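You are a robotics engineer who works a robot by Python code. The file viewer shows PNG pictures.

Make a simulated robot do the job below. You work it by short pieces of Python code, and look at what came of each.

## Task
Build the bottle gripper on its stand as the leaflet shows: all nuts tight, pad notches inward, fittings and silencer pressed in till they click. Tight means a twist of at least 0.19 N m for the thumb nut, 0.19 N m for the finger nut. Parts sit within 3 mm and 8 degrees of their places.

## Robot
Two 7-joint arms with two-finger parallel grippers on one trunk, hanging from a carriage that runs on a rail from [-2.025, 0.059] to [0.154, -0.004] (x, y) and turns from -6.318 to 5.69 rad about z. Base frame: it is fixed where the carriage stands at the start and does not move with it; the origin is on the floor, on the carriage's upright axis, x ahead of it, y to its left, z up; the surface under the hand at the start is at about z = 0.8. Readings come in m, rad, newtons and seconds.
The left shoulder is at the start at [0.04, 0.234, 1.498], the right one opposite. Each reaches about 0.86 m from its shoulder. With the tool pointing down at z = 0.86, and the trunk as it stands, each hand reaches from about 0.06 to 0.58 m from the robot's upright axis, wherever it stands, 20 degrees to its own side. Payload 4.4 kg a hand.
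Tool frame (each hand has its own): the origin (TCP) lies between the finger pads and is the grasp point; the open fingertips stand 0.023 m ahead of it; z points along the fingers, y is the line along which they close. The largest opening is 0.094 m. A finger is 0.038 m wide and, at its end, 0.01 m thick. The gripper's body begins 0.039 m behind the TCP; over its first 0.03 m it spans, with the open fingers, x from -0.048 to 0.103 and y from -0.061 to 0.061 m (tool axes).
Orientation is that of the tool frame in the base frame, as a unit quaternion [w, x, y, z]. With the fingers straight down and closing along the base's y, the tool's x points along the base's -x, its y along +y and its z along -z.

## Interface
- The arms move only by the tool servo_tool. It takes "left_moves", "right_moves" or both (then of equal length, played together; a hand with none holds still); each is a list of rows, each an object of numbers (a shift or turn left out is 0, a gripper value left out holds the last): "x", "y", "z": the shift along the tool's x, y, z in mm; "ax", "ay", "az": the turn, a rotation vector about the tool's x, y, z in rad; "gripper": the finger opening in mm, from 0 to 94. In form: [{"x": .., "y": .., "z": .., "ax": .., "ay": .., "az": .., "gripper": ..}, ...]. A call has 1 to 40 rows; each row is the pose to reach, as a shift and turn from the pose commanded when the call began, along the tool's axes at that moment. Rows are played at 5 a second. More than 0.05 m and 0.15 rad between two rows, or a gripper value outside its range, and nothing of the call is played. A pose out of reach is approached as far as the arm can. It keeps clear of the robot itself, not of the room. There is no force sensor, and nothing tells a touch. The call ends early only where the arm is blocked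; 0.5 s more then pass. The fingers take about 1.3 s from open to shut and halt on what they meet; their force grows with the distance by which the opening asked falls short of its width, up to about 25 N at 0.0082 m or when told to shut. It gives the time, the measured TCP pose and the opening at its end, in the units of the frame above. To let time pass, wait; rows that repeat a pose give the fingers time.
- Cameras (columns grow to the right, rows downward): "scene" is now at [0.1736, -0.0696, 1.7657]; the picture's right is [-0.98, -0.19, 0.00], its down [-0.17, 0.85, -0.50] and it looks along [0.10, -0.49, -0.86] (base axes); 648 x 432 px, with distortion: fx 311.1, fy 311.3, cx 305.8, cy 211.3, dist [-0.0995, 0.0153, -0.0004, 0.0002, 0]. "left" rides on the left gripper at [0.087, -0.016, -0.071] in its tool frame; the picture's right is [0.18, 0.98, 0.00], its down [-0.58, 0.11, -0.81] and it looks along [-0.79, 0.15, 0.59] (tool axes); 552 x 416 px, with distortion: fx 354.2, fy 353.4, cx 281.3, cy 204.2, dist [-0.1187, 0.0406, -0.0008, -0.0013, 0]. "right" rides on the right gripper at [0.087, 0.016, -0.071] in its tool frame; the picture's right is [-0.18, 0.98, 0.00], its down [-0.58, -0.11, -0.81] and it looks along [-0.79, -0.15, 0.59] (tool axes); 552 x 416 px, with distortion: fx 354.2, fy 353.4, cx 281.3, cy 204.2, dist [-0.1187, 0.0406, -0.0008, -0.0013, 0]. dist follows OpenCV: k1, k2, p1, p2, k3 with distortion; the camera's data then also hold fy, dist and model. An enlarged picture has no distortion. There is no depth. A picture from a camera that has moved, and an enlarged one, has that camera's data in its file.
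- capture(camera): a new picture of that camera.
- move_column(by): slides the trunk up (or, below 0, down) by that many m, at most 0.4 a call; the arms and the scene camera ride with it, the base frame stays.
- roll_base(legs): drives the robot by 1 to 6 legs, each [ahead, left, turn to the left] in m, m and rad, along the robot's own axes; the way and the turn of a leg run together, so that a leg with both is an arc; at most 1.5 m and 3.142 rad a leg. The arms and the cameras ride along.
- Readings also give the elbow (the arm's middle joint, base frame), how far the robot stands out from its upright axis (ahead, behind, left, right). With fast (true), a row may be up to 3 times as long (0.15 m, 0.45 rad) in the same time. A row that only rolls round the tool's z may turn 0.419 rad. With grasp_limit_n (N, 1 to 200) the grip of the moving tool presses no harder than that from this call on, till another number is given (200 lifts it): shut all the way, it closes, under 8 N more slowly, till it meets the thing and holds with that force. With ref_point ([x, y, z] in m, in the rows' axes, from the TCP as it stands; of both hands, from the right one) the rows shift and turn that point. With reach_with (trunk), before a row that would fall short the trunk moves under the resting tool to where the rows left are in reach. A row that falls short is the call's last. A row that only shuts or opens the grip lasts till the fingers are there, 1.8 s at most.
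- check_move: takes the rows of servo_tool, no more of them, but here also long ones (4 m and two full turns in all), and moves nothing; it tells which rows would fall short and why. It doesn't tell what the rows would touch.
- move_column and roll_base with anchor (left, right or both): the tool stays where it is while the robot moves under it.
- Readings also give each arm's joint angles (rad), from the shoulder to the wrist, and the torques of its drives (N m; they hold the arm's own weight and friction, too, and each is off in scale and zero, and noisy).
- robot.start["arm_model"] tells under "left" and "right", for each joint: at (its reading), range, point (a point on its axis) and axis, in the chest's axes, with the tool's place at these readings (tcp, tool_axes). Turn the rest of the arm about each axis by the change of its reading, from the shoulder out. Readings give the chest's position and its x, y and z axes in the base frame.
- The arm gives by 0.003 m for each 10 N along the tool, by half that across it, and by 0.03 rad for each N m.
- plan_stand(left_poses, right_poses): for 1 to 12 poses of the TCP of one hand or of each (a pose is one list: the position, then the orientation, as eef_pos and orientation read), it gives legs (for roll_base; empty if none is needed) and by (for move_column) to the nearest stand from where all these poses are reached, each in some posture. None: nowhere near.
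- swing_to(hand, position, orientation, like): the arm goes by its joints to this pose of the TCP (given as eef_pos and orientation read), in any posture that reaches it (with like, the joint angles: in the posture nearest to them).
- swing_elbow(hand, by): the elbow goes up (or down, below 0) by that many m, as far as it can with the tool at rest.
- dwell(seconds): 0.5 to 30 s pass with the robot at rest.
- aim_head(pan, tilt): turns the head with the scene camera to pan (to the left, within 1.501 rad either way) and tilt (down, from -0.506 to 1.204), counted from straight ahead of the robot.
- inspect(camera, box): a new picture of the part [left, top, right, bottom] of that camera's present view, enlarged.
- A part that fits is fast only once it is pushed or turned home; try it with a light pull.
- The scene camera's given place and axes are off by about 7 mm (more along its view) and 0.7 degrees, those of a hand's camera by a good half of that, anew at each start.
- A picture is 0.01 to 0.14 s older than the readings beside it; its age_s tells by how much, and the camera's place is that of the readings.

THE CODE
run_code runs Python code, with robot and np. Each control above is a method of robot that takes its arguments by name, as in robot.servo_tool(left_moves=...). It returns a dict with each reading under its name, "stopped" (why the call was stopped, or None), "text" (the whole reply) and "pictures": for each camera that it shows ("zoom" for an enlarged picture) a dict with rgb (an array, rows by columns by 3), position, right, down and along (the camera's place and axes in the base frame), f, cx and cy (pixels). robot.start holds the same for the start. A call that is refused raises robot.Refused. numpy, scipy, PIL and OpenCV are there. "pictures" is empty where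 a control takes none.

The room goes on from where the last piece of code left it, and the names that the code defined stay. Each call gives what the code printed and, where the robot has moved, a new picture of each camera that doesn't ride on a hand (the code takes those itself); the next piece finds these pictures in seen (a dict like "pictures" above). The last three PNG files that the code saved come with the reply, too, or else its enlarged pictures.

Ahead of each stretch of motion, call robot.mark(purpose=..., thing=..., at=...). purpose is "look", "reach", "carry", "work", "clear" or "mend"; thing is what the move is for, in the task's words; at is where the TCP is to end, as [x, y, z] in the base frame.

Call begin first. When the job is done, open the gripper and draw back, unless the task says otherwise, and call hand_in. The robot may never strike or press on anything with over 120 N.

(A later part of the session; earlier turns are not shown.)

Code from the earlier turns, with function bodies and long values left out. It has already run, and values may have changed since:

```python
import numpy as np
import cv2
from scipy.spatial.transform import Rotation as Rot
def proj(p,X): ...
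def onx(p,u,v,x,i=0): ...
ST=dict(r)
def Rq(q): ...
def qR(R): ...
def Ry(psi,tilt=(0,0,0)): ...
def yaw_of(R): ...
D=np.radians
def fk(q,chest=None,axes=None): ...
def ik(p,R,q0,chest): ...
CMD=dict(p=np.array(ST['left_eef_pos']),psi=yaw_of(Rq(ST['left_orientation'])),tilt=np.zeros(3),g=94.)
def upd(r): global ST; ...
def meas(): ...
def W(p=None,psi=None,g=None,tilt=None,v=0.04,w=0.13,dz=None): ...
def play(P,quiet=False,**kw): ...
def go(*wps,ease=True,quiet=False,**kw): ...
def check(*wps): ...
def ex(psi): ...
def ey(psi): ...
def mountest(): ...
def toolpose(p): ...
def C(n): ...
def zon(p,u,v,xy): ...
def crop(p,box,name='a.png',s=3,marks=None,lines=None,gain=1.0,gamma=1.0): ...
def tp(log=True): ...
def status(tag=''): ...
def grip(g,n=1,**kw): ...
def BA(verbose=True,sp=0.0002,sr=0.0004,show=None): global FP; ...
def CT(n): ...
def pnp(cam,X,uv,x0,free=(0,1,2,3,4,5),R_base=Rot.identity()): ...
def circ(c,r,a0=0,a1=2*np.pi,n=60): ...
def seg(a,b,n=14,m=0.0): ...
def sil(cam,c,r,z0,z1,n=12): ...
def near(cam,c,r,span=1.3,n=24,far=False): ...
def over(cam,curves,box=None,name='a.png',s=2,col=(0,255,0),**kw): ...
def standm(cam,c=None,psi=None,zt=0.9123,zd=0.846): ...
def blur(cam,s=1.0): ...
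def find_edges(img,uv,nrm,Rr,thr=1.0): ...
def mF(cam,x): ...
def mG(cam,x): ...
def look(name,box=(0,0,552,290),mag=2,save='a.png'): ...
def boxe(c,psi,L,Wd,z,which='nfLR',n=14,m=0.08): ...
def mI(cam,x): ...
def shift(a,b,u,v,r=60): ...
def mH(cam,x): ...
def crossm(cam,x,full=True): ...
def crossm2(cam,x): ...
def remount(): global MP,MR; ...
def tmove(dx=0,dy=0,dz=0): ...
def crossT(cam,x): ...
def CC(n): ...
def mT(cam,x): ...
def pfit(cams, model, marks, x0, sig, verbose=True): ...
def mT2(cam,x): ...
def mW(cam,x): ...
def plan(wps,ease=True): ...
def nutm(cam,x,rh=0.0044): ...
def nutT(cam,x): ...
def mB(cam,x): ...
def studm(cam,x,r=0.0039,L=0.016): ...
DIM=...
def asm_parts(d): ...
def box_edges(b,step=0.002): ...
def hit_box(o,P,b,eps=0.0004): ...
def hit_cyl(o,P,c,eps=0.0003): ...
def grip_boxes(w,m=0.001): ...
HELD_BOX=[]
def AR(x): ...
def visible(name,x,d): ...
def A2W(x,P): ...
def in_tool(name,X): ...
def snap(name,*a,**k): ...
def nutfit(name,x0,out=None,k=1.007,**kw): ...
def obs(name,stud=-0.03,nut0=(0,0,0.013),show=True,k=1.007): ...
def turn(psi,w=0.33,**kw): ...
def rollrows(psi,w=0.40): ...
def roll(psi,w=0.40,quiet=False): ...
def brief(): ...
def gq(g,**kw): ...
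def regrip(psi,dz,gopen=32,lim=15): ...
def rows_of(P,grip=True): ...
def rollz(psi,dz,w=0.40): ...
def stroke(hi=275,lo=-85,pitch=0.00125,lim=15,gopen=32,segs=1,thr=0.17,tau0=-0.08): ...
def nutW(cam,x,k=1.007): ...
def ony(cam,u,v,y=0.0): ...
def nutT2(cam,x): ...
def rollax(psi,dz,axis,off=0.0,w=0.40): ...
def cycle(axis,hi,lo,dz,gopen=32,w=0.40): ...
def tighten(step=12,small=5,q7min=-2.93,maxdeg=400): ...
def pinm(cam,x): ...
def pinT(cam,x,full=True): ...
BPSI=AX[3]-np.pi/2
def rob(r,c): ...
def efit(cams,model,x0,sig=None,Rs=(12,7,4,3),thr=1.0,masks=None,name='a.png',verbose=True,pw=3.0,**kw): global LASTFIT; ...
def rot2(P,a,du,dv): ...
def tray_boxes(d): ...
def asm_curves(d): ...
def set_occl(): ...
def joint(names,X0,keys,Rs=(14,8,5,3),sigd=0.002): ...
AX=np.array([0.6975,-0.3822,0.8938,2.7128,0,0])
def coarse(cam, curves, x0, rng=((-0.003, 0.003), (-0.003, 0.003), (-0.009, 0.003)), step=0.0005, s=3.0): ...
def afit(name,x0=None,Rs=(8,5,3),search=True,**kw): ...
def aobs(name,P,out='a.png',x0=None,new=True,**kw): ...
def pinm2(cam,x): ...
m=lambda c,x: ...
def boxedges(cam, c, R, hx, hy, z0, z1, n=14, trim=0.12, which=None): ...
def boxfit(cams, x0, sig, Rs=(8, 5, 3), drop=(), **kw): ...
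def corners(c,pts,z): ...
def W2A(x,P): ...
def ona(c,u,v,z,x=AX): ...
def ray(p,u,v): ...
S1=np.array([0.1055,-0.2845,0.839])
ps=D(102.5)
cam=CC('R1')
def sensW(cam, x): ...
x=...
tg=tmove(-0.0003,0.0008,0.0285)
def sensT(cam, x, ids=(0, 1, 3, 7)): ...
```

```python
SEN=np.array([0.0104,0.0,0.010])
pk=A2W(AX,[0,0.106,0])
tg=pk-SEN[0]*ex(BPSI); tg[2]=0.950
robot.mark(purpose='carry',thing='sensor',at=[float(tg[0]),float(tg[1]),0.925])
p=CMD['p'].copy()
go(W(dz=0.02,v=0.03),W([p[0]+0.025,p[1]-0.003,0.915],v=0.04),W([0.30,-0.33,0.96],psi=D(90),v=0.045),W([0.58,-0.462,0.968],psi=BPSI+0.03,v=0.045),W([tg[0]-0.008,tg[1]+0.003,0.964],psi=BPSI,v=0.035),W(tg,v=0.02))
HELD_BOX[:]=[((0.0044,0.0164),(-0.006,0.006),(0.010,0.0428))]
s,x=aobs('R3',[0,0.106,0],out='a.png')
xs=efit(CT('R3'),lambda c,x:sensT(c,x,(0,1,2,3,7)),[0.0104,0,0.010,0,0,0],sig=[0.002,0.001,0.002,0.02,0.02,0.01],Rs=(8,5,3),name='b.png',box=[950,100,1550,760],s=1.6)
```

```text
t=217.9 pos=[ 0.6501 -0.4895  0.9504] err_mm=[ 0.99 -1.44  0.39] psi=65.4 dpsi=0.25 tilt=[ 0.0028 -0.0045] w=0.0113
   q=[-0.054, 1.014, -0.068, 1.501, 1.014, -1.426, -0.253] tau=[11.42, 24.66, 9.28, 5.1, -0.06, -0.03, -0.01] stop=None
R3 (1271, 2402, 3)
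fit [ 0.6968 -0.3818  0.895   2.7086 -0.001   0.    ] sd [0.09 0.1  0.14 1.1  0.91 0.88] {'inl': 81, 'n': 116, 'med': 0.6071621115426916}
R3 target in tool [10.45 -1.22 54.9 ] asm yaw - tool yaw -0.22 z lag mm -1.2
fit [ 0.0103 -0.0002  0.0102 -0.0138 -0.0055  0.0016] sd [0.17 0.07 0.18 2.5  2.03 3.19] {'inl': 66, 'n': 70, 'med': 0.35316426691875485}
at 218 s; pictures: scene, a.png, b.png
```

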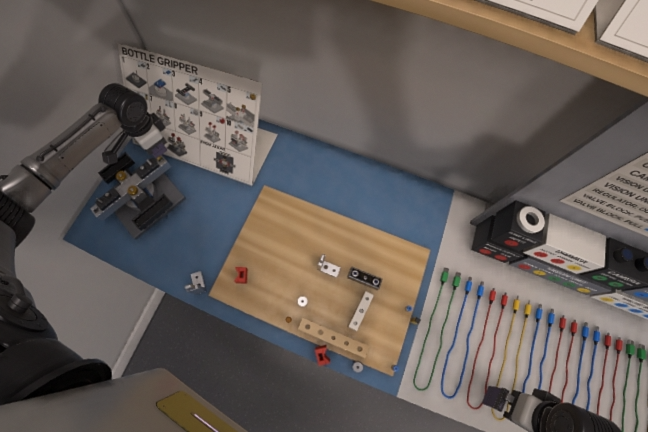

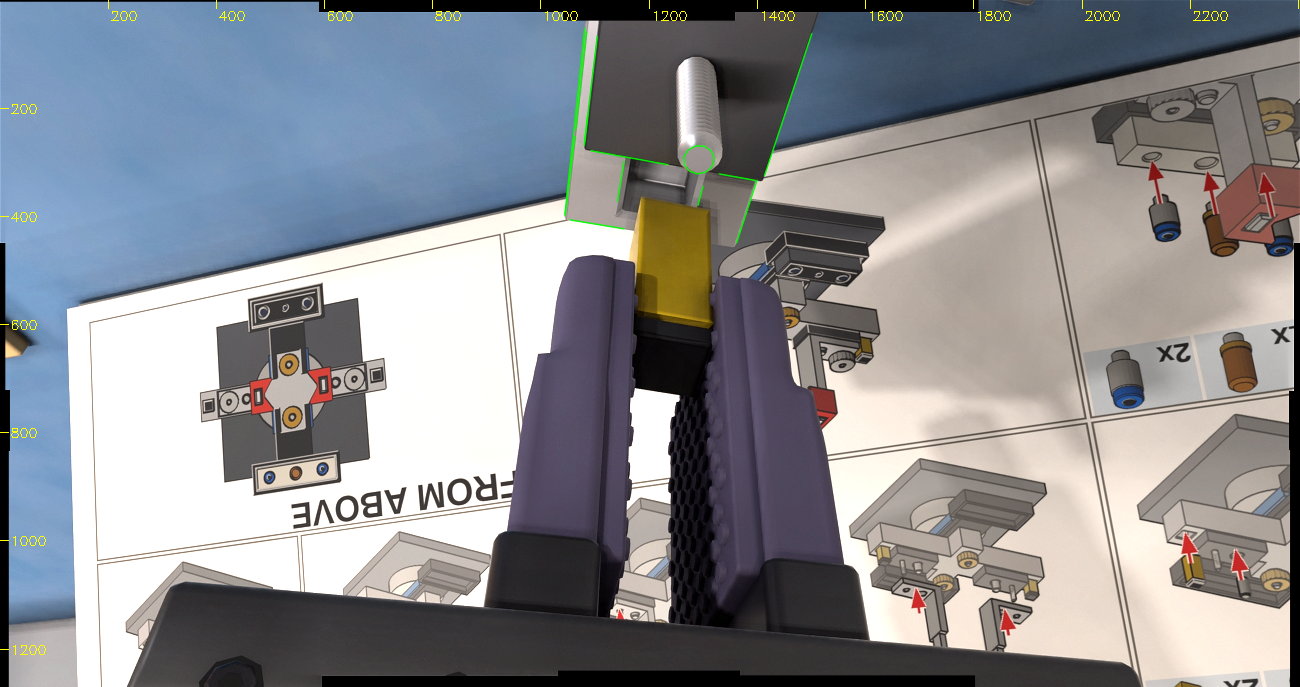

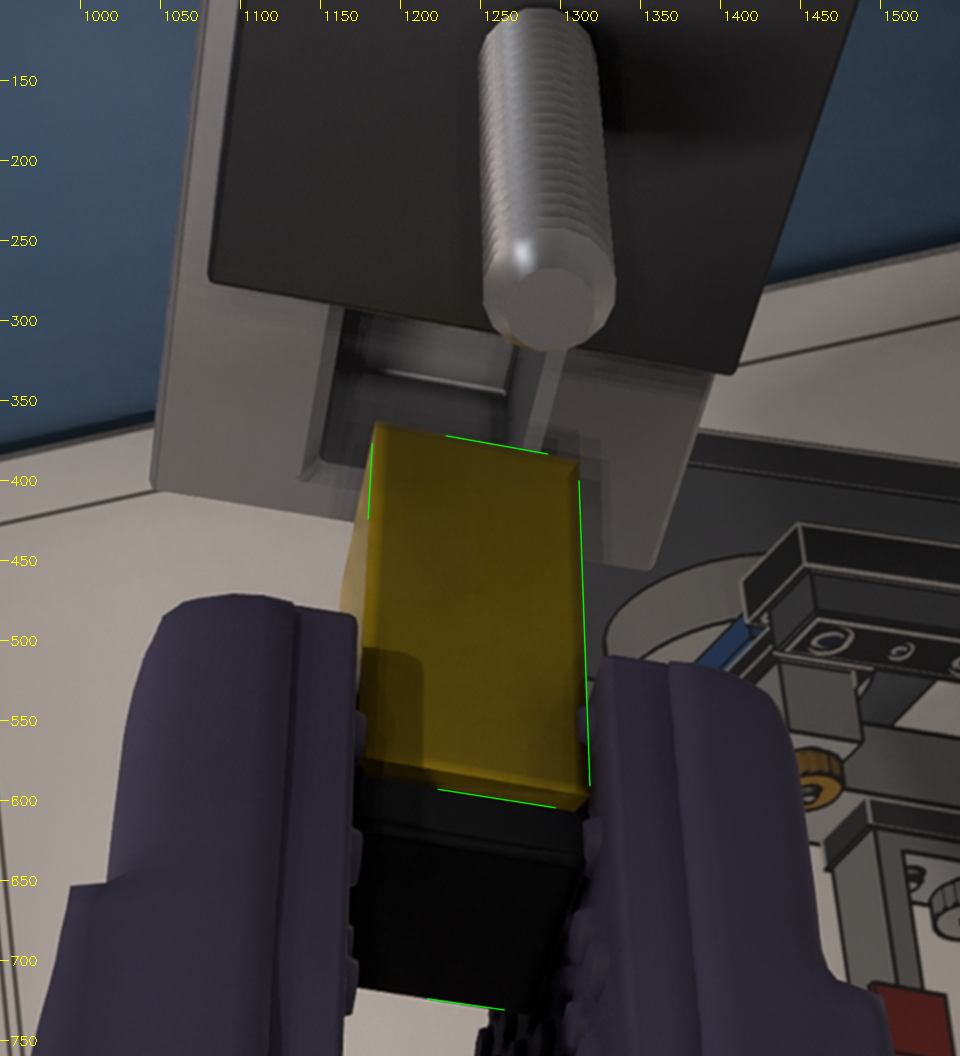

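```python
cam=CC('R3'); xa=x.copy()
for nm,q,z in [('outer corner',(1137,399),0),('inner corner',(1149.5,387.5),-0.001),('outer right',(1303,320),0),('inner right',(1290,325),-0.001),('outer left',(1156,292),0),('beam end L',(1044,405),0),('beam end R',(1357,455),0),('floor',(1265,345),-0.012),('floor',(1265,345),-0.010),('floor',(1175,333),-0.012)]:
    print(nm,(ona(cam,*q,z,xa)*1000).round(1))
crop('R3',[1020,260,1420,500],'a.png',3.3,gain=1.8)
```

```text
Traceback (most recent call last):
  File "code113", line 3, in <module>
    print(nm,(ona(cam,*q,z,xa)*1000).round(1))
              ~~~^^^^^^^^^^^^^
  File "code106", line 3, in ona
    def ona(c,u,v,z,x=AX): return W2A(x,onz(c,u,v,x[2]+z))
                                        ~~~^^^^^^^^^^^^^^
  File "code4", line 12, in onz
    o,d=ray(p,u,v); return o+d*(z-o[2])/d[2]
    ^^^
ValueError: too many values to unpack (expected 2)
at 218 s; pictures: none, as the robot has not moved
```

```python
def ray(p,u,v):
    f=p['f']; fy=p.get('fy',f)
    if 'dist' in p and p['dist'] is not None:
        K=np.array([[f,0,p['cx']],[0,fy,p['cy']],[0,0,1.]])
        xy=cv2.undistortPointsIter(np.array([[[u,v]]],float),K,np.array(p['dist'],float),None,None,(3,50,1e-9))[0,0]
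    else: xy=np.array([(u-p['cx'])/f,(v-p['cy'])/fy])
    d=np.array(p['along'])+xy[0]*np.array(p['right'])+xy[1]*np.array(p['down'])
    return np.array(p['position']),d/np.linalg.norm(d)
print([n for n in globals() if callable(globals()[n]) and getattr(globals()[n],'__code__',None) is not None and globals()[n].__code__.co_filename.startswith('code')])
cam=CC('R3')
for nm,q,z in [('outer corner',(1137,399),0),('inner corner',(1149.5,387.5),-0.001),('outer right',(1303,320),0),('inner right',(1290,325),-0.001),('outer left',(1156,292),0),('beam end L',(1044,405),0),('beam end R',(1357,455),0),('floor',(1265,345),-0.012),('floor',(1265,345),-0.010),('floor',(1175,333),-0.012)]:
    print(nm,(ona(cam,*q,z,xa)*1000).round(1))
crop('R3',[1020,260,1420,500],'a.png',3.3,gain=1.8)
```

```text
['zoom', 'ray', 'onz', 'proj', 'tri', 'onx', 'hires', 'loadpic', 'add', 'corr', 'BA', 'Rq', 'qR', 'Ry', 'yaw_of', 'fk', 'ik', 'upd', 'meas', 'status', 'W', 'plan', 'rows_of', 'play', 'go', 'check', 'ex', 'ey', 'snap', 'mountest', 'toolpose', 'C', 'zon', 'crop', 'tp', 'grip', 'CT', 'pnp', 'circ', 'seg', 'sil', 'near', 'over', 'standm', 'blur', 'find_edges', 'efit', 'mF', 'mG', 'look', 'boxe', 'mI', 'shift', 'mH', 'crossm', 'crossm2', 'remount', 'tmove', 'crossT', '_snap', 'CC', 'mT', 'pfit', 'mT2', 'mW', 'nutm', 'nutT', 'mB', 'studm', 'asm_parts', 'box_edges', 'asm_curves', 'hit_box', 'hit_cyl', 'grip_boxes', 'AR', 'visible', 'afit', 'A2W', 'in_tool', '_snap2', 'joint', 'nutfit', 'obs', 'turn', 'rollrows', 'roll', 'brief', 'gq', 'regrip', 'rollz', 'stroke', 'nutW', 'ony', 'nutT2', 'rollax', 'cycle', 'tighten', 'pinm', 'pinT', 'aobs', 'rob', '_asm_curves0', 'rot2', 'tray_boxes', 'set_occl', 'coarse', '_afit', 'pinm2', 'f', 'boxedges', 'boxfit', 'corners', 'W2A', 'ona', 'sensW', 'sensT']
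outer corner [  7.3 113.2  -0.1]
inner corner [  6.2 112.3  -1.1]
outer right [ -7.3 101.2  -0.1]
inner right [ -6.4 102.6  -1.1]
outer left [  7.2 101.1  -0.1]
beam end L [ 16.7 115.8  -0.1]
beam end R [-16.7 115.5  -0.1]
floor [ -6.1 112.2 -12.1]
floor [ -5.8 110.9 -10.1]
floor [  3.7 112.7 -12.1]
at 218 s; pictures: a.png
```

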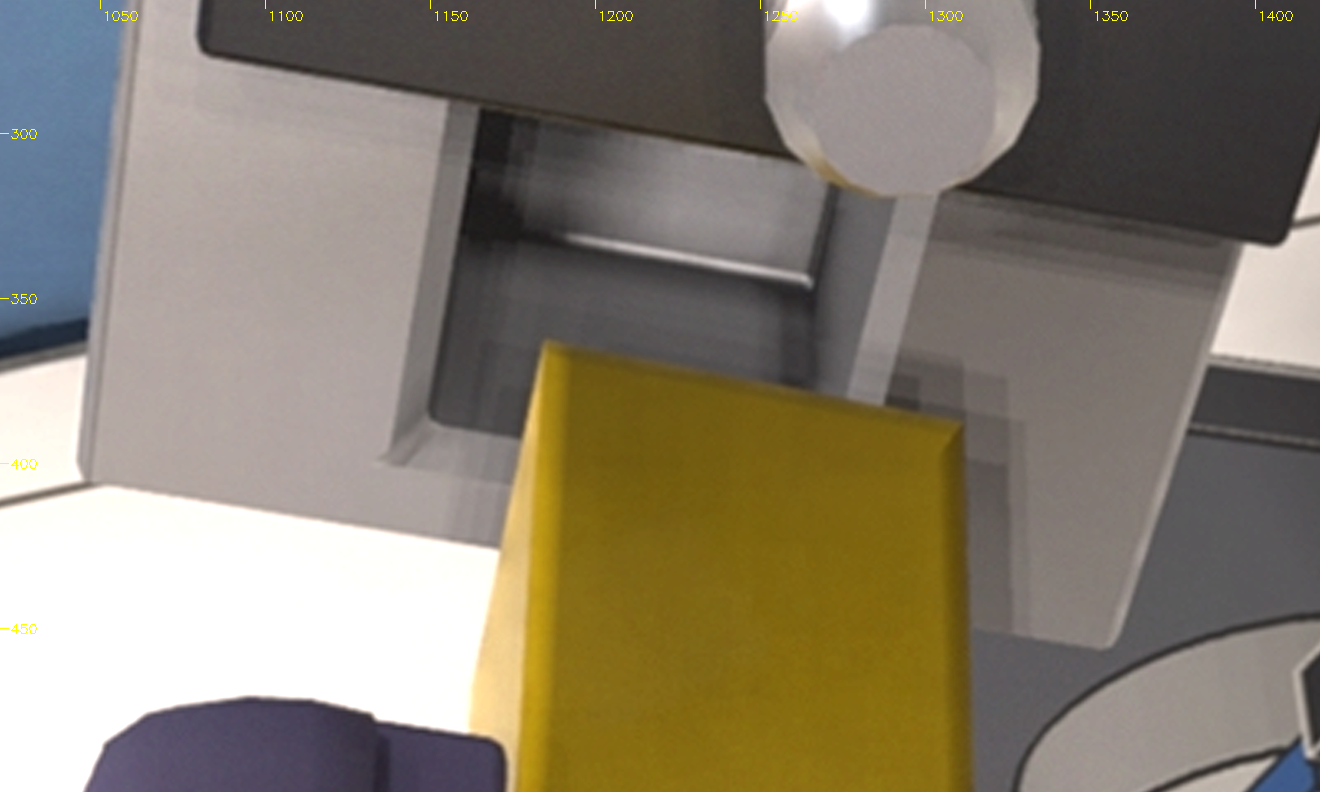

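```python
DIM['pv']=0.106; DIM['pr']=0.0073
go(W(tmove(0.0004,-0.0006,0.0105),v=0.02),quiet=True); brief()
s,x=aobs('R4',[0,0.106,0],out='a.png',box=[950,100,1550,760],s=1.6,gain=1.4)
```

```text
t=218.7 psi=65 w=0.0113 q7=-0.26 tau7=-0.12 tau=[11.14, 25.84, 9.72, 4.93]
R4 (1271, 2402, 3)
fit [ 0.6977 -0.3818  0.8961  2.7099  0.0004  0.0006] sd [0.07 0.1  0.13 0.92 0.89 0.73] {'inl': 93, 'n': 110, 'med': 0.4211702861619482}
R4 target in tool [10.44  0.26 43.42] asm yaw - tool yaw -0.15 z lag mm -2.3
at 219 s; pictures: scene, a.png
```

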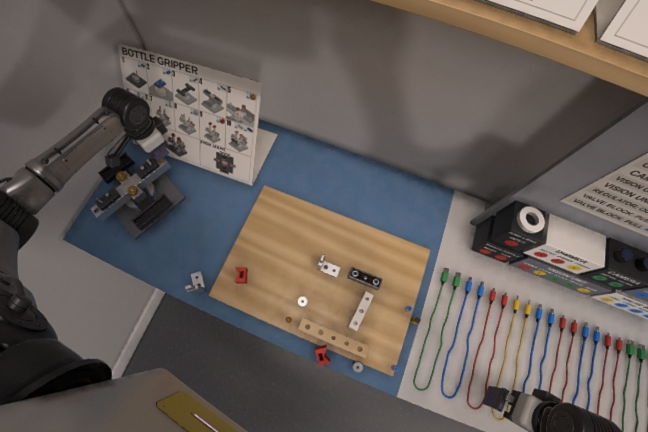

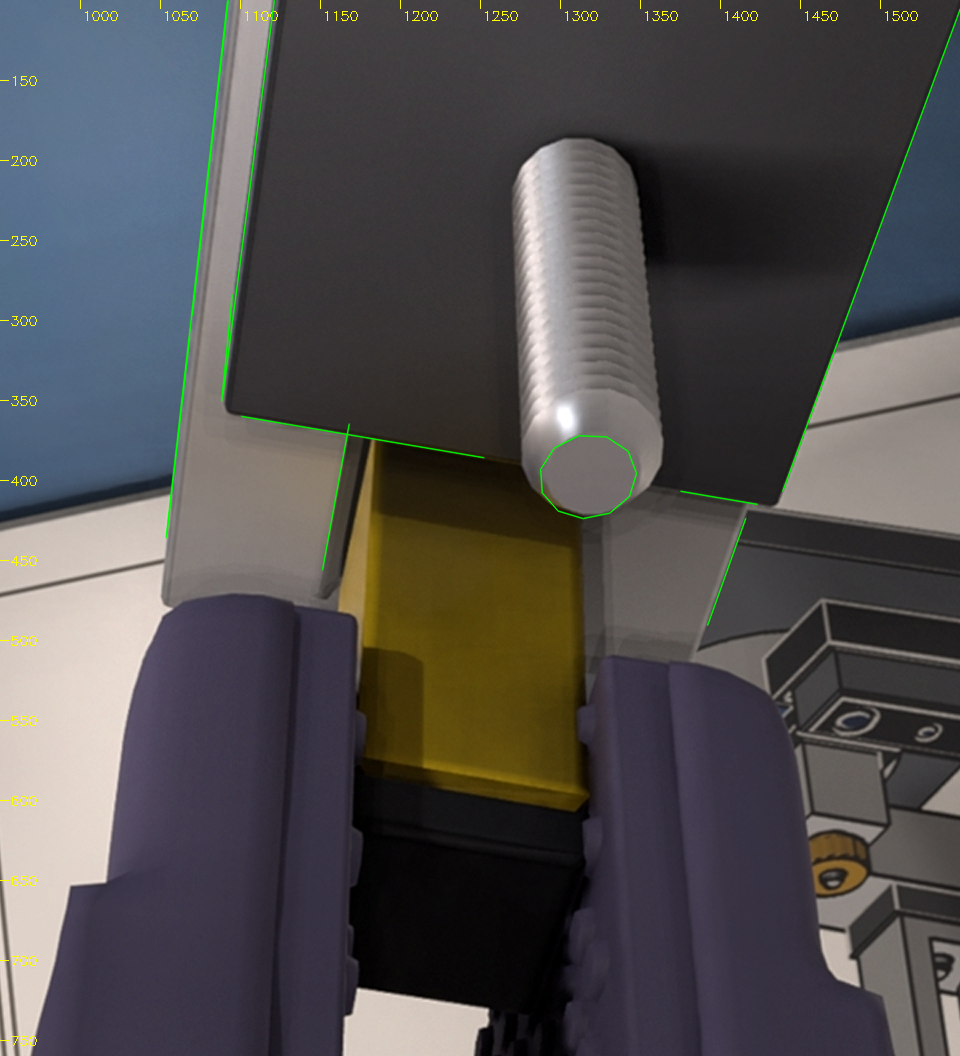

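```python
tg=tmove(0.0002,0,0.0142)
robot.mark(purpose='work',thing='sensor',at=[float(a) for a in tg])
go(W(tg,v=0.012),quiet=True); brief()
s,x=aobs('R5',[0,0.106,0],out='a.png',x0=x,box=[950,100,1550,860],s=1.4,gain=1.4)
xs=efit(CT('R5'),lambda c,x:sensT(c,x,(1,2)),[0.0103,-0.0002,0.0102,-0.01,-0.005,0],sig=[0.0005,0.0003,0.002,0.002,0.002,0.002],Rs=(8,5,3),name=None)
print('stands out',s[2]-xs[2])
```

```text
t=219.4 psi=65 w=0.0113 q7=-0.284 tau7=-0.12 tau=[10.7, 23.01, 8.1, 3.05]
R5 (1271, 2402, 3)
fit [ 0.6967 -0.3821  0.893   2.7121 -0.0021  0.0005] sd [0.06 0.07 0.08 0.79 0.77 0.86] {'inl': 74, 'n': 106, 'med': 0.68293392464418}
R5 target in tool [ 9.57 -0.22 32.09] asm yaw - tool yaw -0.03 z lag mm 0.8
fit [ 0.0103 -0.0002  0.0101 -0.01   -0.005   0.    ] sd [0.14 0.1  0.15 0.67 0.66 0.67] {'inl': 22, 'n': 22, 'med': 0.2609283466849708}
stands out 0.02201202049525974
at 219 s; pictures: scene, a.png
```

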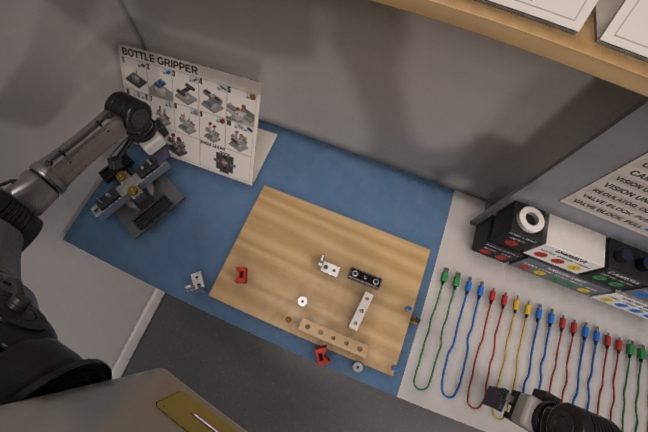

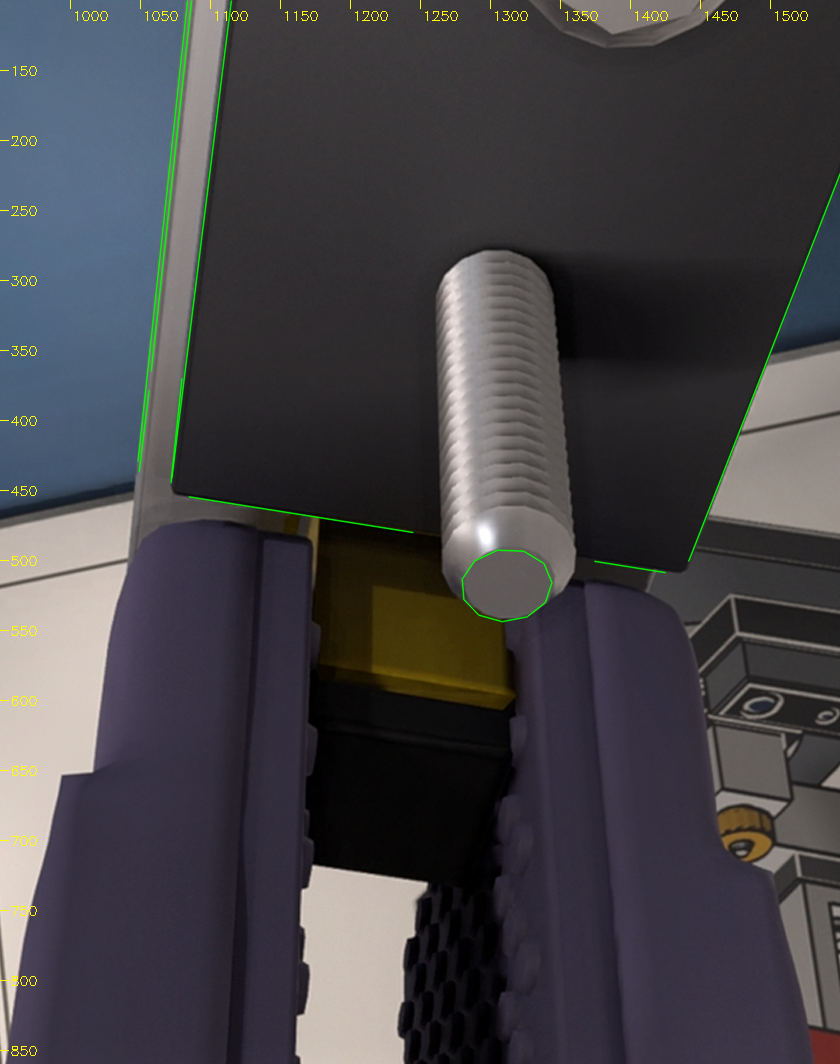

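```python
robot.mark(purpose='clear',thing='sensor',at=[float(CMD['p'][0]),float(CMD['p'][1]),0.965])
gq(26); HELD_BOX[:]=[]
S2=np.array([-0.1203,-0.3356,0.834]); ps=D(169.5)
tg=S2+0.010*ex(ps); tg[2]=0.876
p=CMD['p'].copy()
path=[W([p[0],p[1],0.955],v=0.035),W([p[0]-0.04,p[1]+0.02,0.972],v=0.045),W([0.30,-0.37,0.965],psi=D(105),v=0.048),W([-0.02,-0.335,0.935],psi=D(160),v=0.048),W([tg[0]+0.012,tg[1],0.897],psi=ps,v=0.04),W(tg,v=0.025)]
print(check(*path))
```

```text
21 every row is in reach
None
at 220 s; pictures: scene
```

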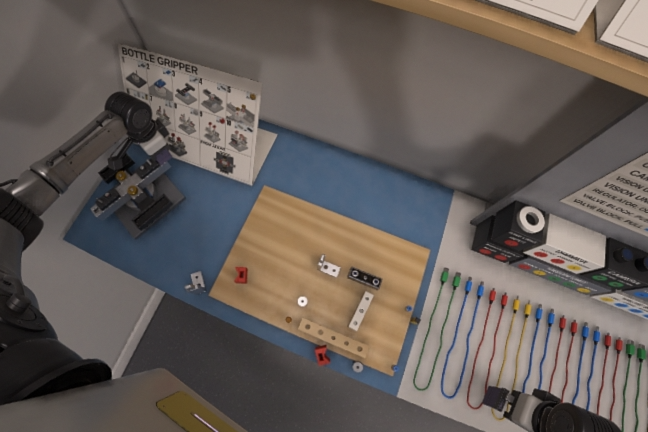

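```python
robot.mark(purpose='reach',thing='sensor',at=[float(tg[0]),float(tg[1]),0.8445])
go(*path)
snap('R6',save=None)
cam=CC('R6')
x0=np.array([S2[0],S2[1],0.834,ps,0.006,0.0328,0.0031])
over(cam,sensW(cam,x0),box=[850,300,1600,1000],s=1.5,name='b.png')
```

```text
t=227.1 pos=[-0.1301 -0.3333  0.8761] err_mm=[0.01 0.43 0.12] psi=169.5 dpsi=-0.06 tilt=[0.0005 0.0001] w=0.0263
   q=[0.695, -0.316, -1.422, 0.944, 0.653, -1.41, 2.854] tau=[19.54, -14.33, 5.33, 7.2, -0.04, 0.11, -0.01] stop=None
R6 (1271, 2402, 3)
at 227 s; pictures: scene, b.png
```

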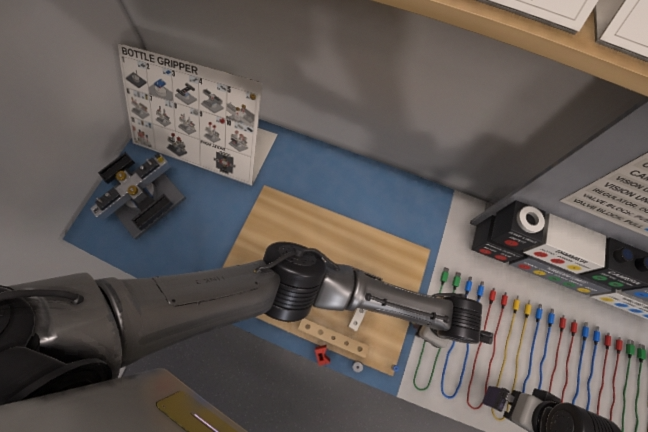

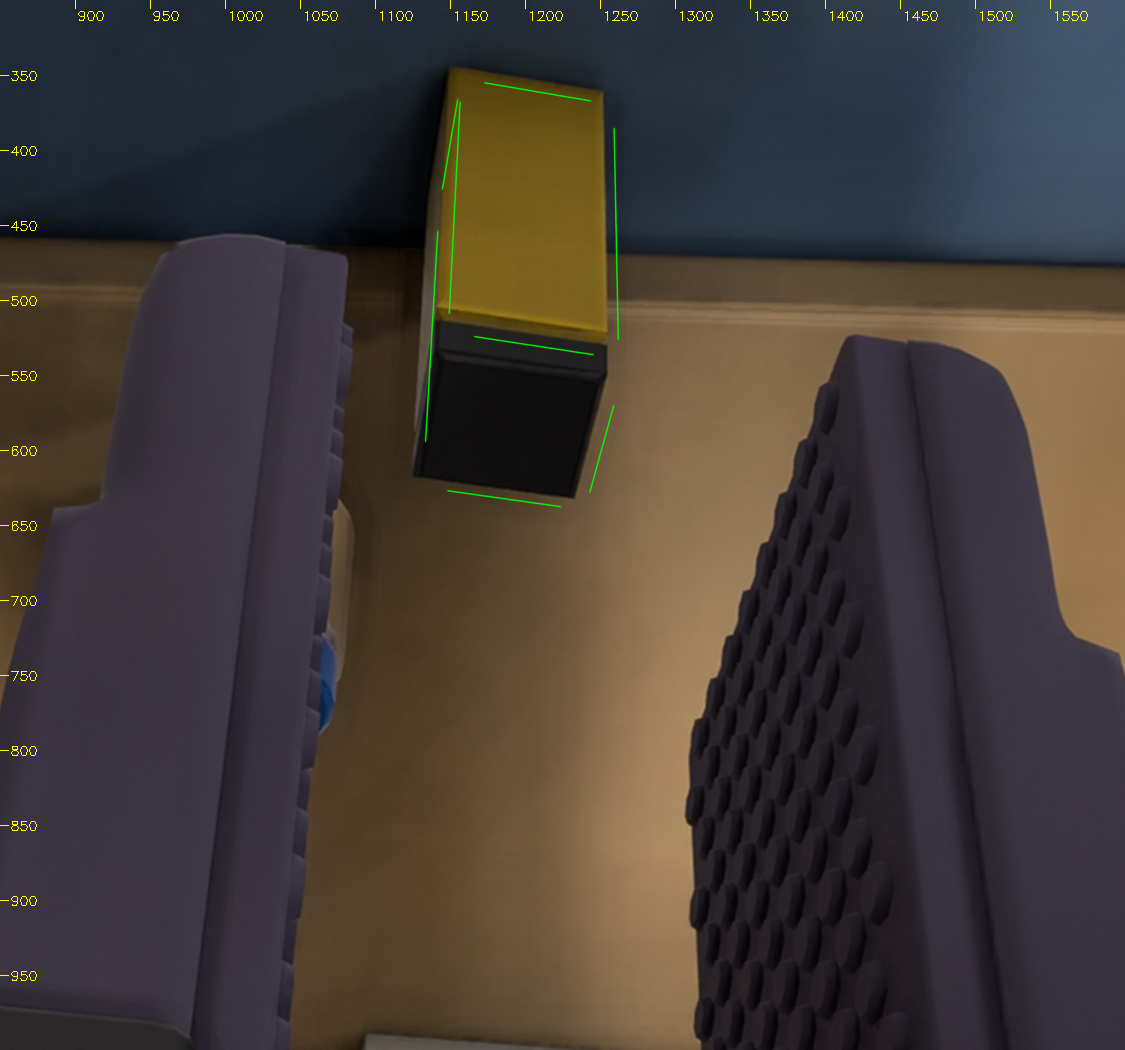

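```python
x0[:3]+=0.0008*ex(ps)-0.0008*ey(ps)
x=efit(cam,sensW,x0,sig=[0.003,0.003,0.002,0.05,0.00003,0.0001,0.0001],Rs=(8,5,3),name='a.png')
t=in_tool('R6',x[:3]); print(t*1000,np.degrees(x[3]),'bottom z',x[2]-x[5])
assert LASTFIT['inl']>100 and abs(t[1])<0.003
d=t-[-0.0105,0,0.0105]
tg=tmove(*d)
go(W(tmove(d[0],d[1],0.012),psi=x[3],v=0.025),W(tg,v=0.02),quiet=True)
gq(0); brief()
snap('R7',save=None)
def sensT2(cam,x):
    R=Rot.from_rotvec(x[3:6]); a=0.006; h=0.0328; c=0.0031; t=0.7*a
    E=[seg([a,0,h],[a,t,h],12),seg([a,0,c],[a,t,c],12),seg([-a,0.002,0.0003],[-a,t,0.0003],6),seg([a,a,h-0.002],[a,a,c+0.002],24)]
    return [R.apply(e)+x[:3] for e in E]
xs=efit(CT('R7'),sensT2,[-0.0105,0,0.0105,0,0,0],sig=[0.002,0.0005,0.002,0.01,0.01,0.005],Rs=(10,6,3),name='b.png',box=[1000,400,1450,950],s=2,gain=2)
```

```text
fit [-0.1215 -0.3364  0.834   2.9592  0.006   0.0328  0.0031] sd [0.15 0.01 0.18 2.63 0.01 0.03 0.03] {'inl': 122, 'n': 122, 'med': 0.13450208133667338}
[-9.0099 -1.0061 41.9515] 169.5521686386586 bottom z 0.8012528654827005
  t=229.2 psi=170 w=0.0112 q7=2.908 tau7=-0.07 tau=[20.35, -14.24, 6.11, 4.44]
R7 (1271, 2402, 3)
fit [-0.0105 -0.0001  0.0107 -0.0015 -0.0022 -0.    ] sd [0.3  0.08 0.28 2.37 2.51 1.66] {'inl': 45, 'n': 54, 'med': 0.14427523455577881}
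at 229 s; pictures: scene, a.png, b.png
```

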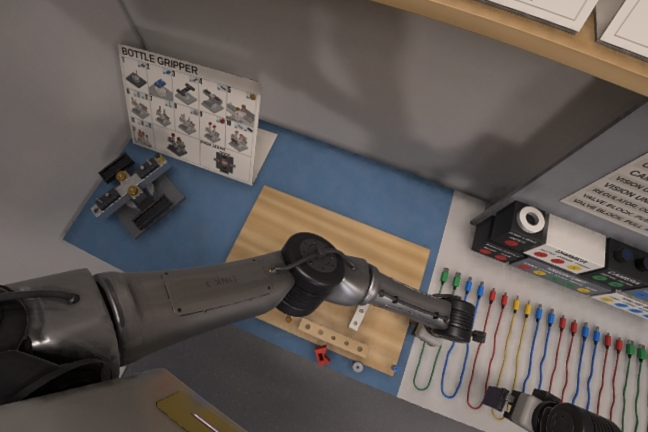

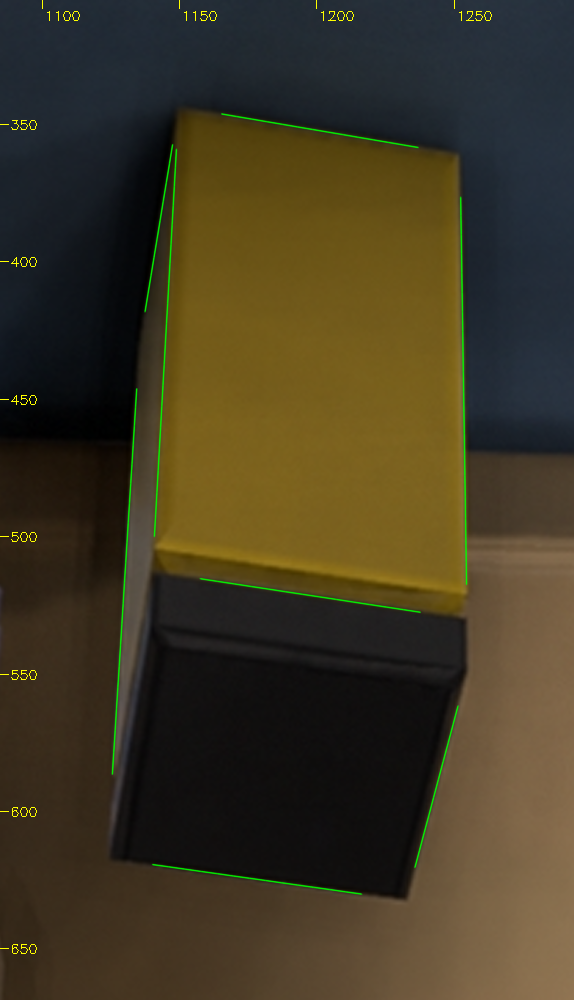

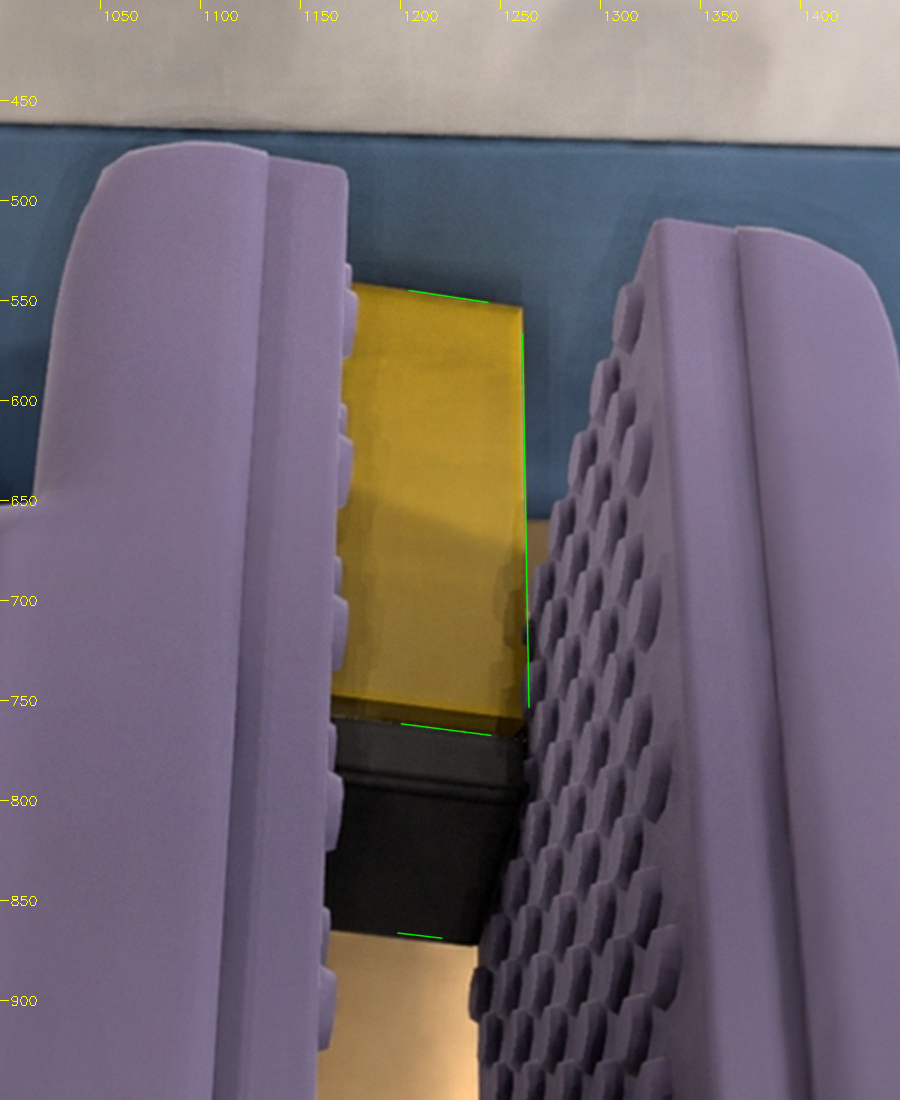

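```python
pk=A2W(AX,[0,-0.106,0])
tg=pk+0.0105*ex(BPSI); tg[2]=0.950
robot.mark(purpose='carry',thing='sensor',at=[float(tg[0]),float(tg[1]),0.925])
p=CMD['p'].copy()
go(W(dz=0.03,v=0.03),W([p[0]+0.015,p[1]+0.003,0.915],psi=D(165),v=0.04),W([0.05,-0.315,0.96],psi=D(140),v=0.048),W([0.66,-0.274,0.968],psi=BPSI+0.05,v=0.048),W([tg[0]-0.008,tg[1],0.964],psi=BPSI,v=0.035),W(tg,v=0.02))
HELD_BOX[:]=[((-0.0165,-0.0045),(-0.006,0.006),(0.0107,0.0435))]
s,x=aobs('R8',[0,-0.106,0],out='a.png')
xs=efit(CT('R8'),sensT2,xs,sig=[0.002,0.0005,0.002,0.01,0.01,0.005],Rs=(8,5,3),name='b.png',box=[950,200,1550,950],s=1.5,gain=1.5)
```

```text
t=234.3 pos=[ 0.746  -0.2765  0.9512] err_mm=[ 0.1  -0.22  1.18] psi=65.4 dpsi=0.01 tilt=[ 0.0006 -0.0045] w=0.0112
   q=[0.777, 1.765, -1.876, 1.759, 1.497, -0.478, -0.218] tau=[1.24, 20.71, 5.36, -1.4, -0.01, 0.07, -0.03] stop=None
R8 (1271, 2402, 3)
fit [ 0.6976 -0.3821  0.8947  2.709   0.002   0.0051] sd [0.02 0.03 0.03 0.22 0.38 0.29] {'inl': 292, 'n': 385, 'med': 0.5919430866410376}
R8 target in tool [-10.31   0.47  55.33] asm yaw - tool yaw -0.2 z lag mm -0.9
fit [-0.01   -0.0002  0.0104  0.0004 -0.0039 -0.0001] sd [0.28 0.07 0.26 2.41 2.44 1.66] {'inl': 46, 'n': 54, 'med': 0.2277142180267313}
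at 234 s; pictures: scene, a.png, b.png
```

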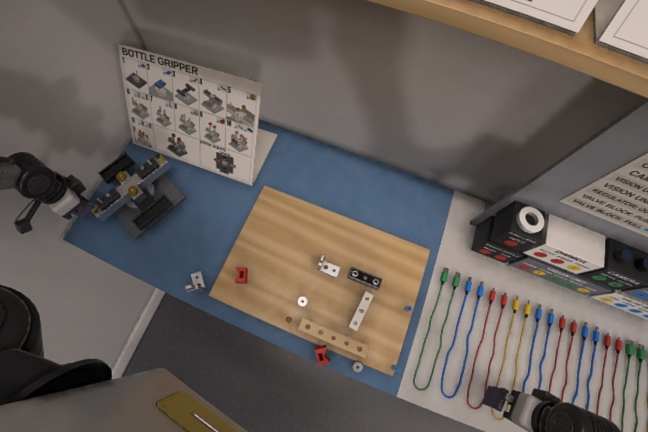

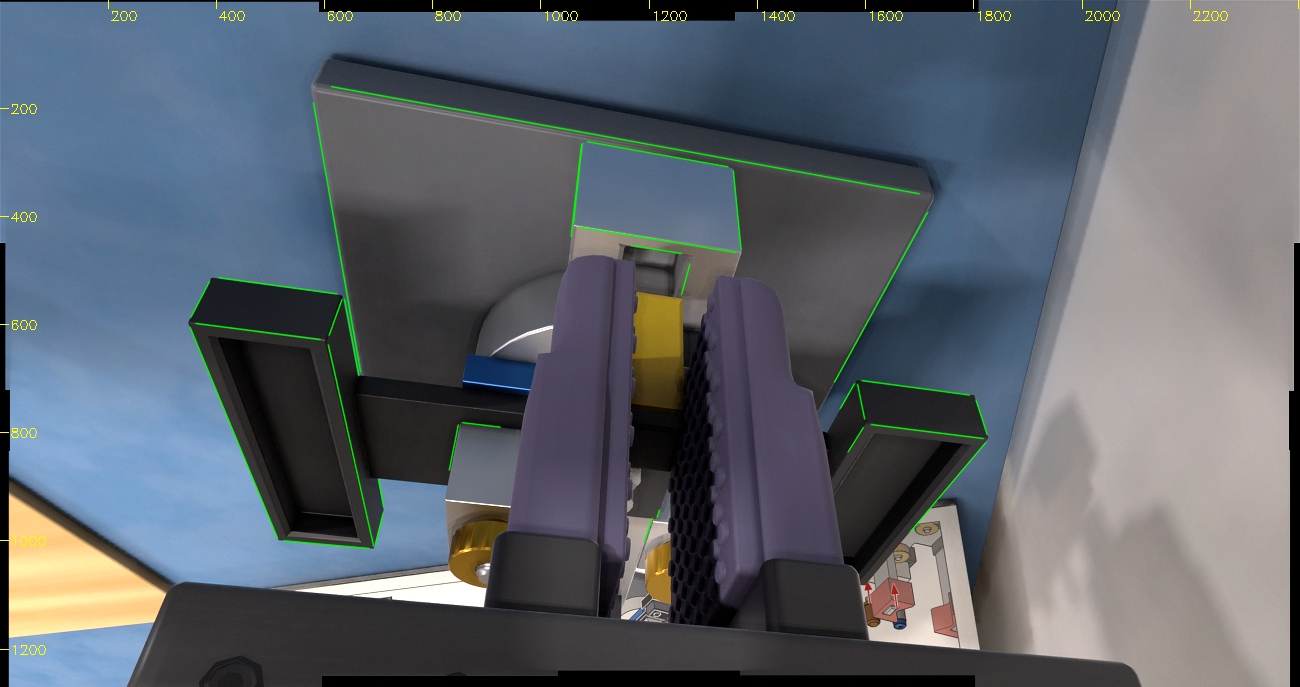

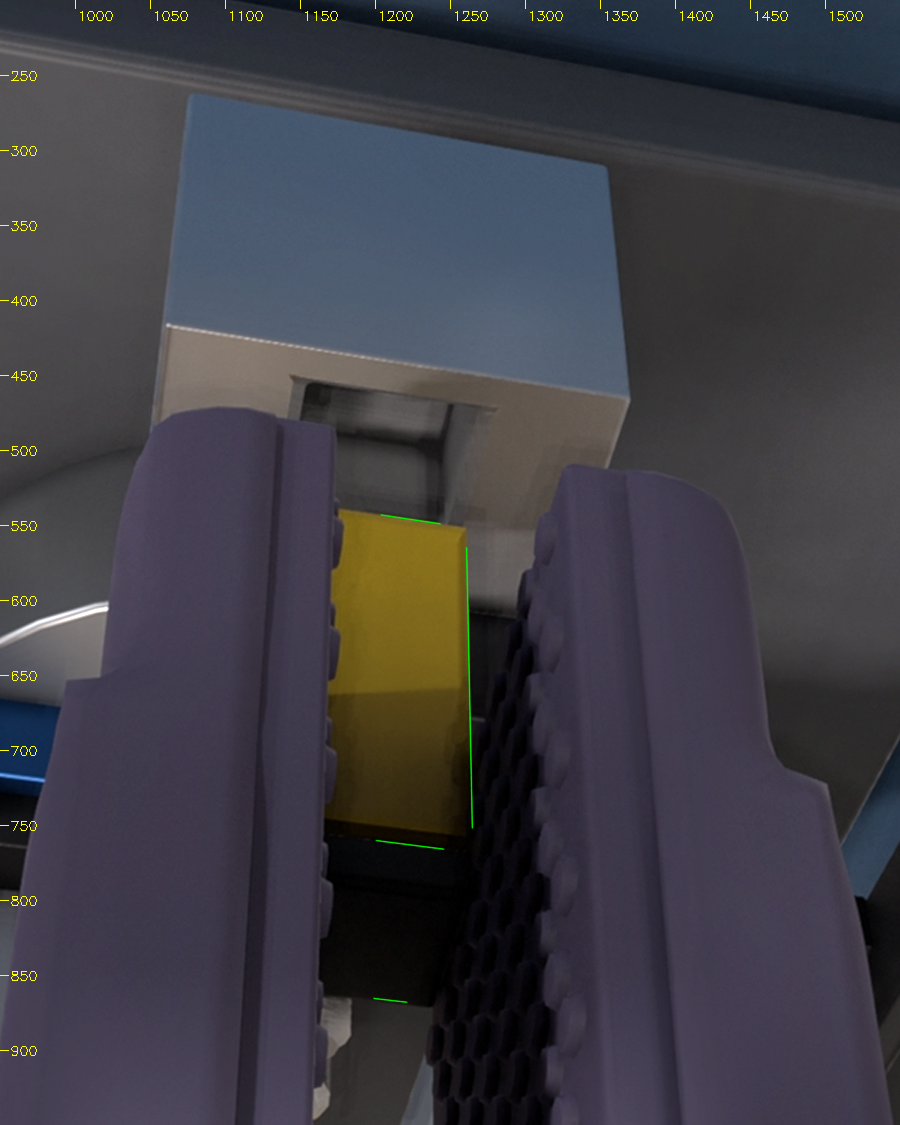

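```python
print(ST['left_elbow'])
go(W(tmove(0.0,0.0004,0.0108),v=0.02),quiet=True); brief()
s,x=aobs('R9',[0,-0.106,0],out='a.png',box=[950,200,1550,950],s=1.3,gain=1.4); print(ST['left_elbow'])
```

```text
[0.7443, -0.1233, 1.4014]
  t=235.0 psi=65 w=0.0112 q7=-0.215 tau7=-0.08 tau=[1.9, 22.0, 5.04, -0.74]
R9 (1271, 2402, 3)
fit [ 0.697  -0.3818  0.8941  2.7089  0.0031  0.0055] sd [0.02 0.03 0.03 0.22 0.42 0.28] {'inl': 259, 'n': 365, 'med': 0.43316242741019145}
R9 target in tool [-10.29  -0.58  45.1 ] asm yaw - tool yaw -0.2 z lag mm -0.2
[0.7453, -0.1351, 1.3951]
at 235 s; pictures: scene, a.png
```

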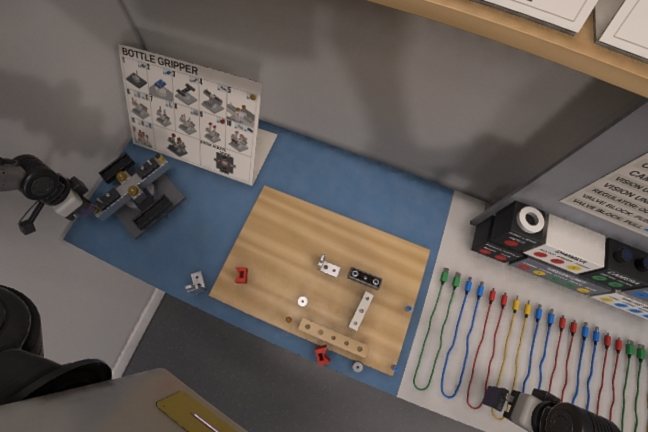

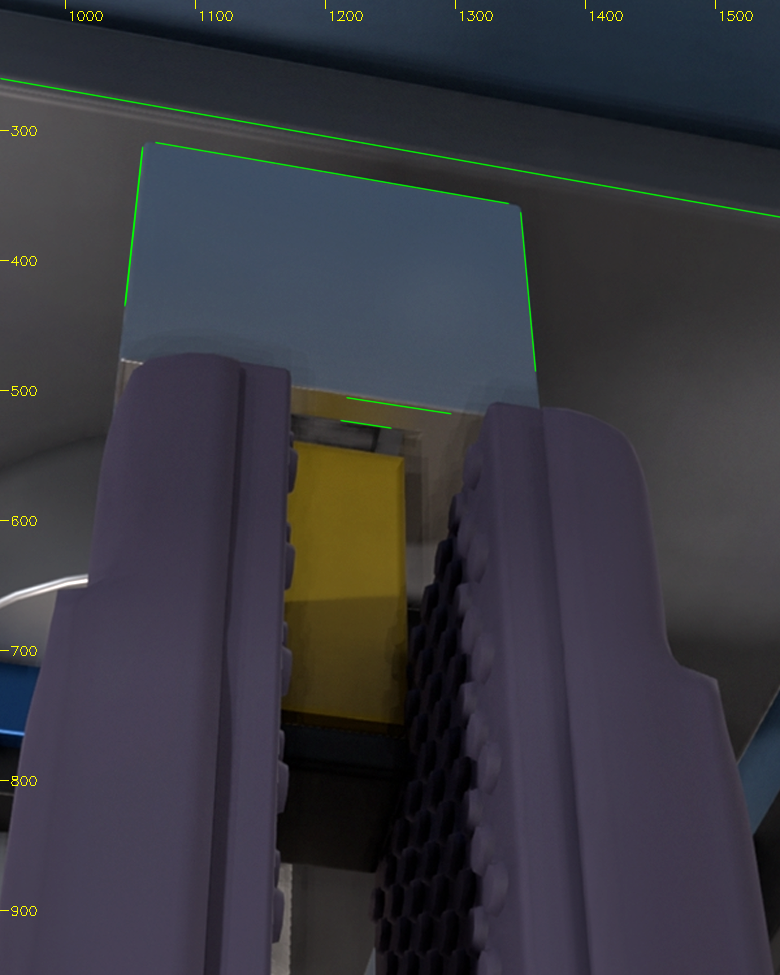

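```python
tg=tmove(0.0,-0.0002,0.0155)
robot.mark(purpose='work',thing='sensor',at=[float(a) for a in tg])
go(W(tg,v=0.012),quiet=True); brief()
s,x=aobs('R10',[0,-0.106,0],out='a.png',x0=x,box=[950,200,1550,950],s=1.3,gain=1.4)
xs2=efit(CT('R10'),lambda c,x:sensT2(c,x)[1:3],xs,sig=[0.0005,0.0003,0.002,0.002,0.002,0.002],Rs=(8,5,3),name=None)
print('stands out',s[2]-xs2[2])
```

```text
t=235.6 psi=65 w=0.0112 q7=-0.215 tau7=0.0 tau=[1.11, 19.73, 3.77, -1.81]
R10 (1271, 2402, 3)
fit [ 0.6971 -0.3817  0.8919  2.7103  0.0033  0.0048] sd [0.03 0.03 0.03 0.27 0.45 0.3 ] {'inl': 229, 'n': 328, 'med': 0.3783241028398048}
R10 target in tool [-10.23  -0.51  31.71] asm yaw - tool yaw -0.13 z lag mm 1.9
fit [-0.01   -0.0002  0.0103  0.0004 -0.004  -0.0001] sd [0.16 0.1  0.14 0.67 0.67 0.67] {'inl': 18, 'n': 18, 'med': 0.49154435537959734}
stands out 0.021428941361038185
at 236 s; pictures: scene, a.png
```

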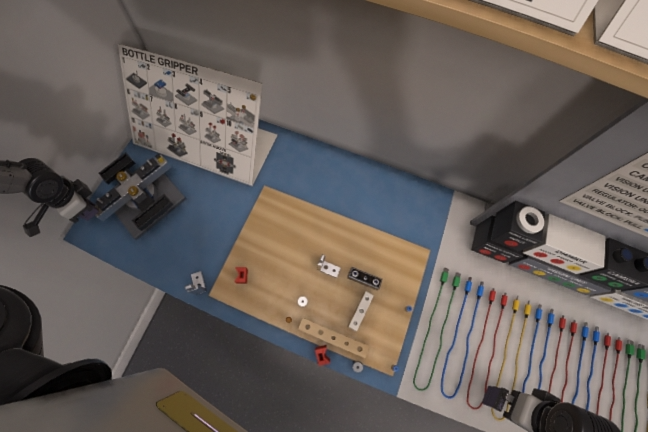

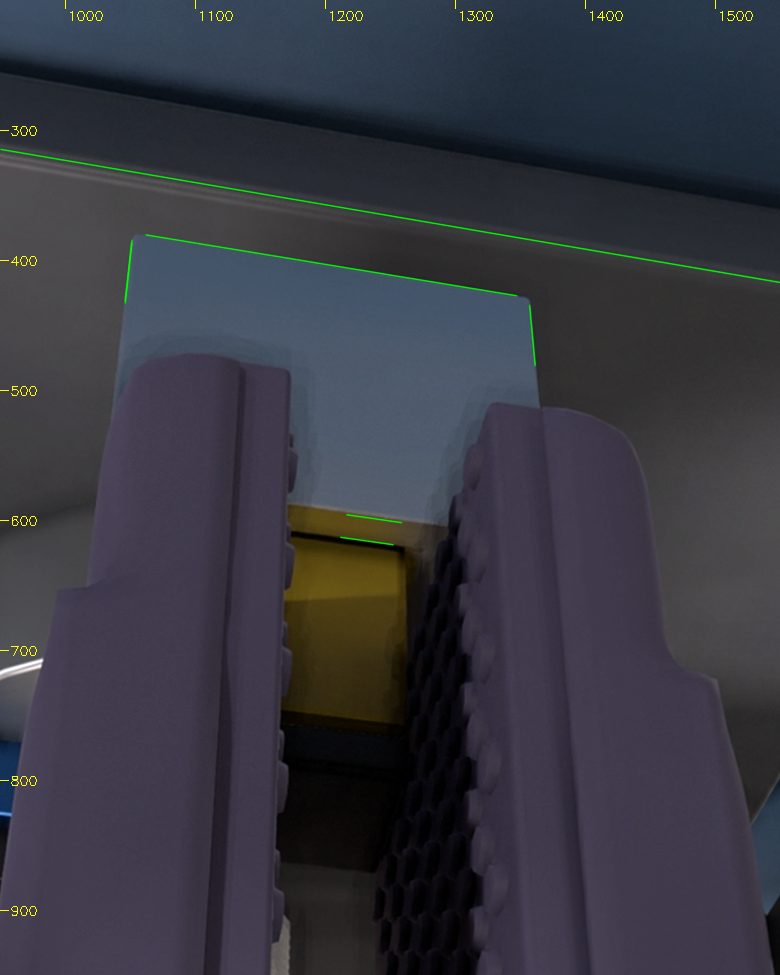

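```python
snap('SG',[0,135,125,245],6,'scene',save=None)
c=C('SG'); print(c['rgb'].shape)
def T2W(P,cmd=None):
    cmd=cmd or CMD; return Ry(float(cmd['psi']),cmd['tilt']).apply(P)+cmd['p']
def rect(x0,x1,y0,y1,z): return np.array([[x0,y0,z],[x1,y0,z],[x1,y1,z],[x0,y1,z],[x0,y0,z]])
h,w=c['rgb'].shape[:2]
crop(c,[0,0,w,h],'a.png',1.4,gain=1.8,lines=[((0,255,0),proj(c,T2W(rect(-0.048,0.103,-0.061,0.061,-0.039)))),((255,0,0),proj(c,T2W(rect(-0.048,0.103,-0.061,0.061,-0.069)))),((255,255,0),proj(c,T2W(rect(-0.019,0.019,-0.015,0.015,0.0225))))])
snap('SH',[455,365,600,432],6,'scene',save=None); c=C('SH'); h,w=c['rgb'].shape[:2]
crop(c,[0,0,w,h],'b.png',1.2,gain=1.8)
```

```text
SG (788, 920, 3)
(788, 920, 3)
SH (557, 1117, 3)
at 236 s; pictures: a.png, b.png
```

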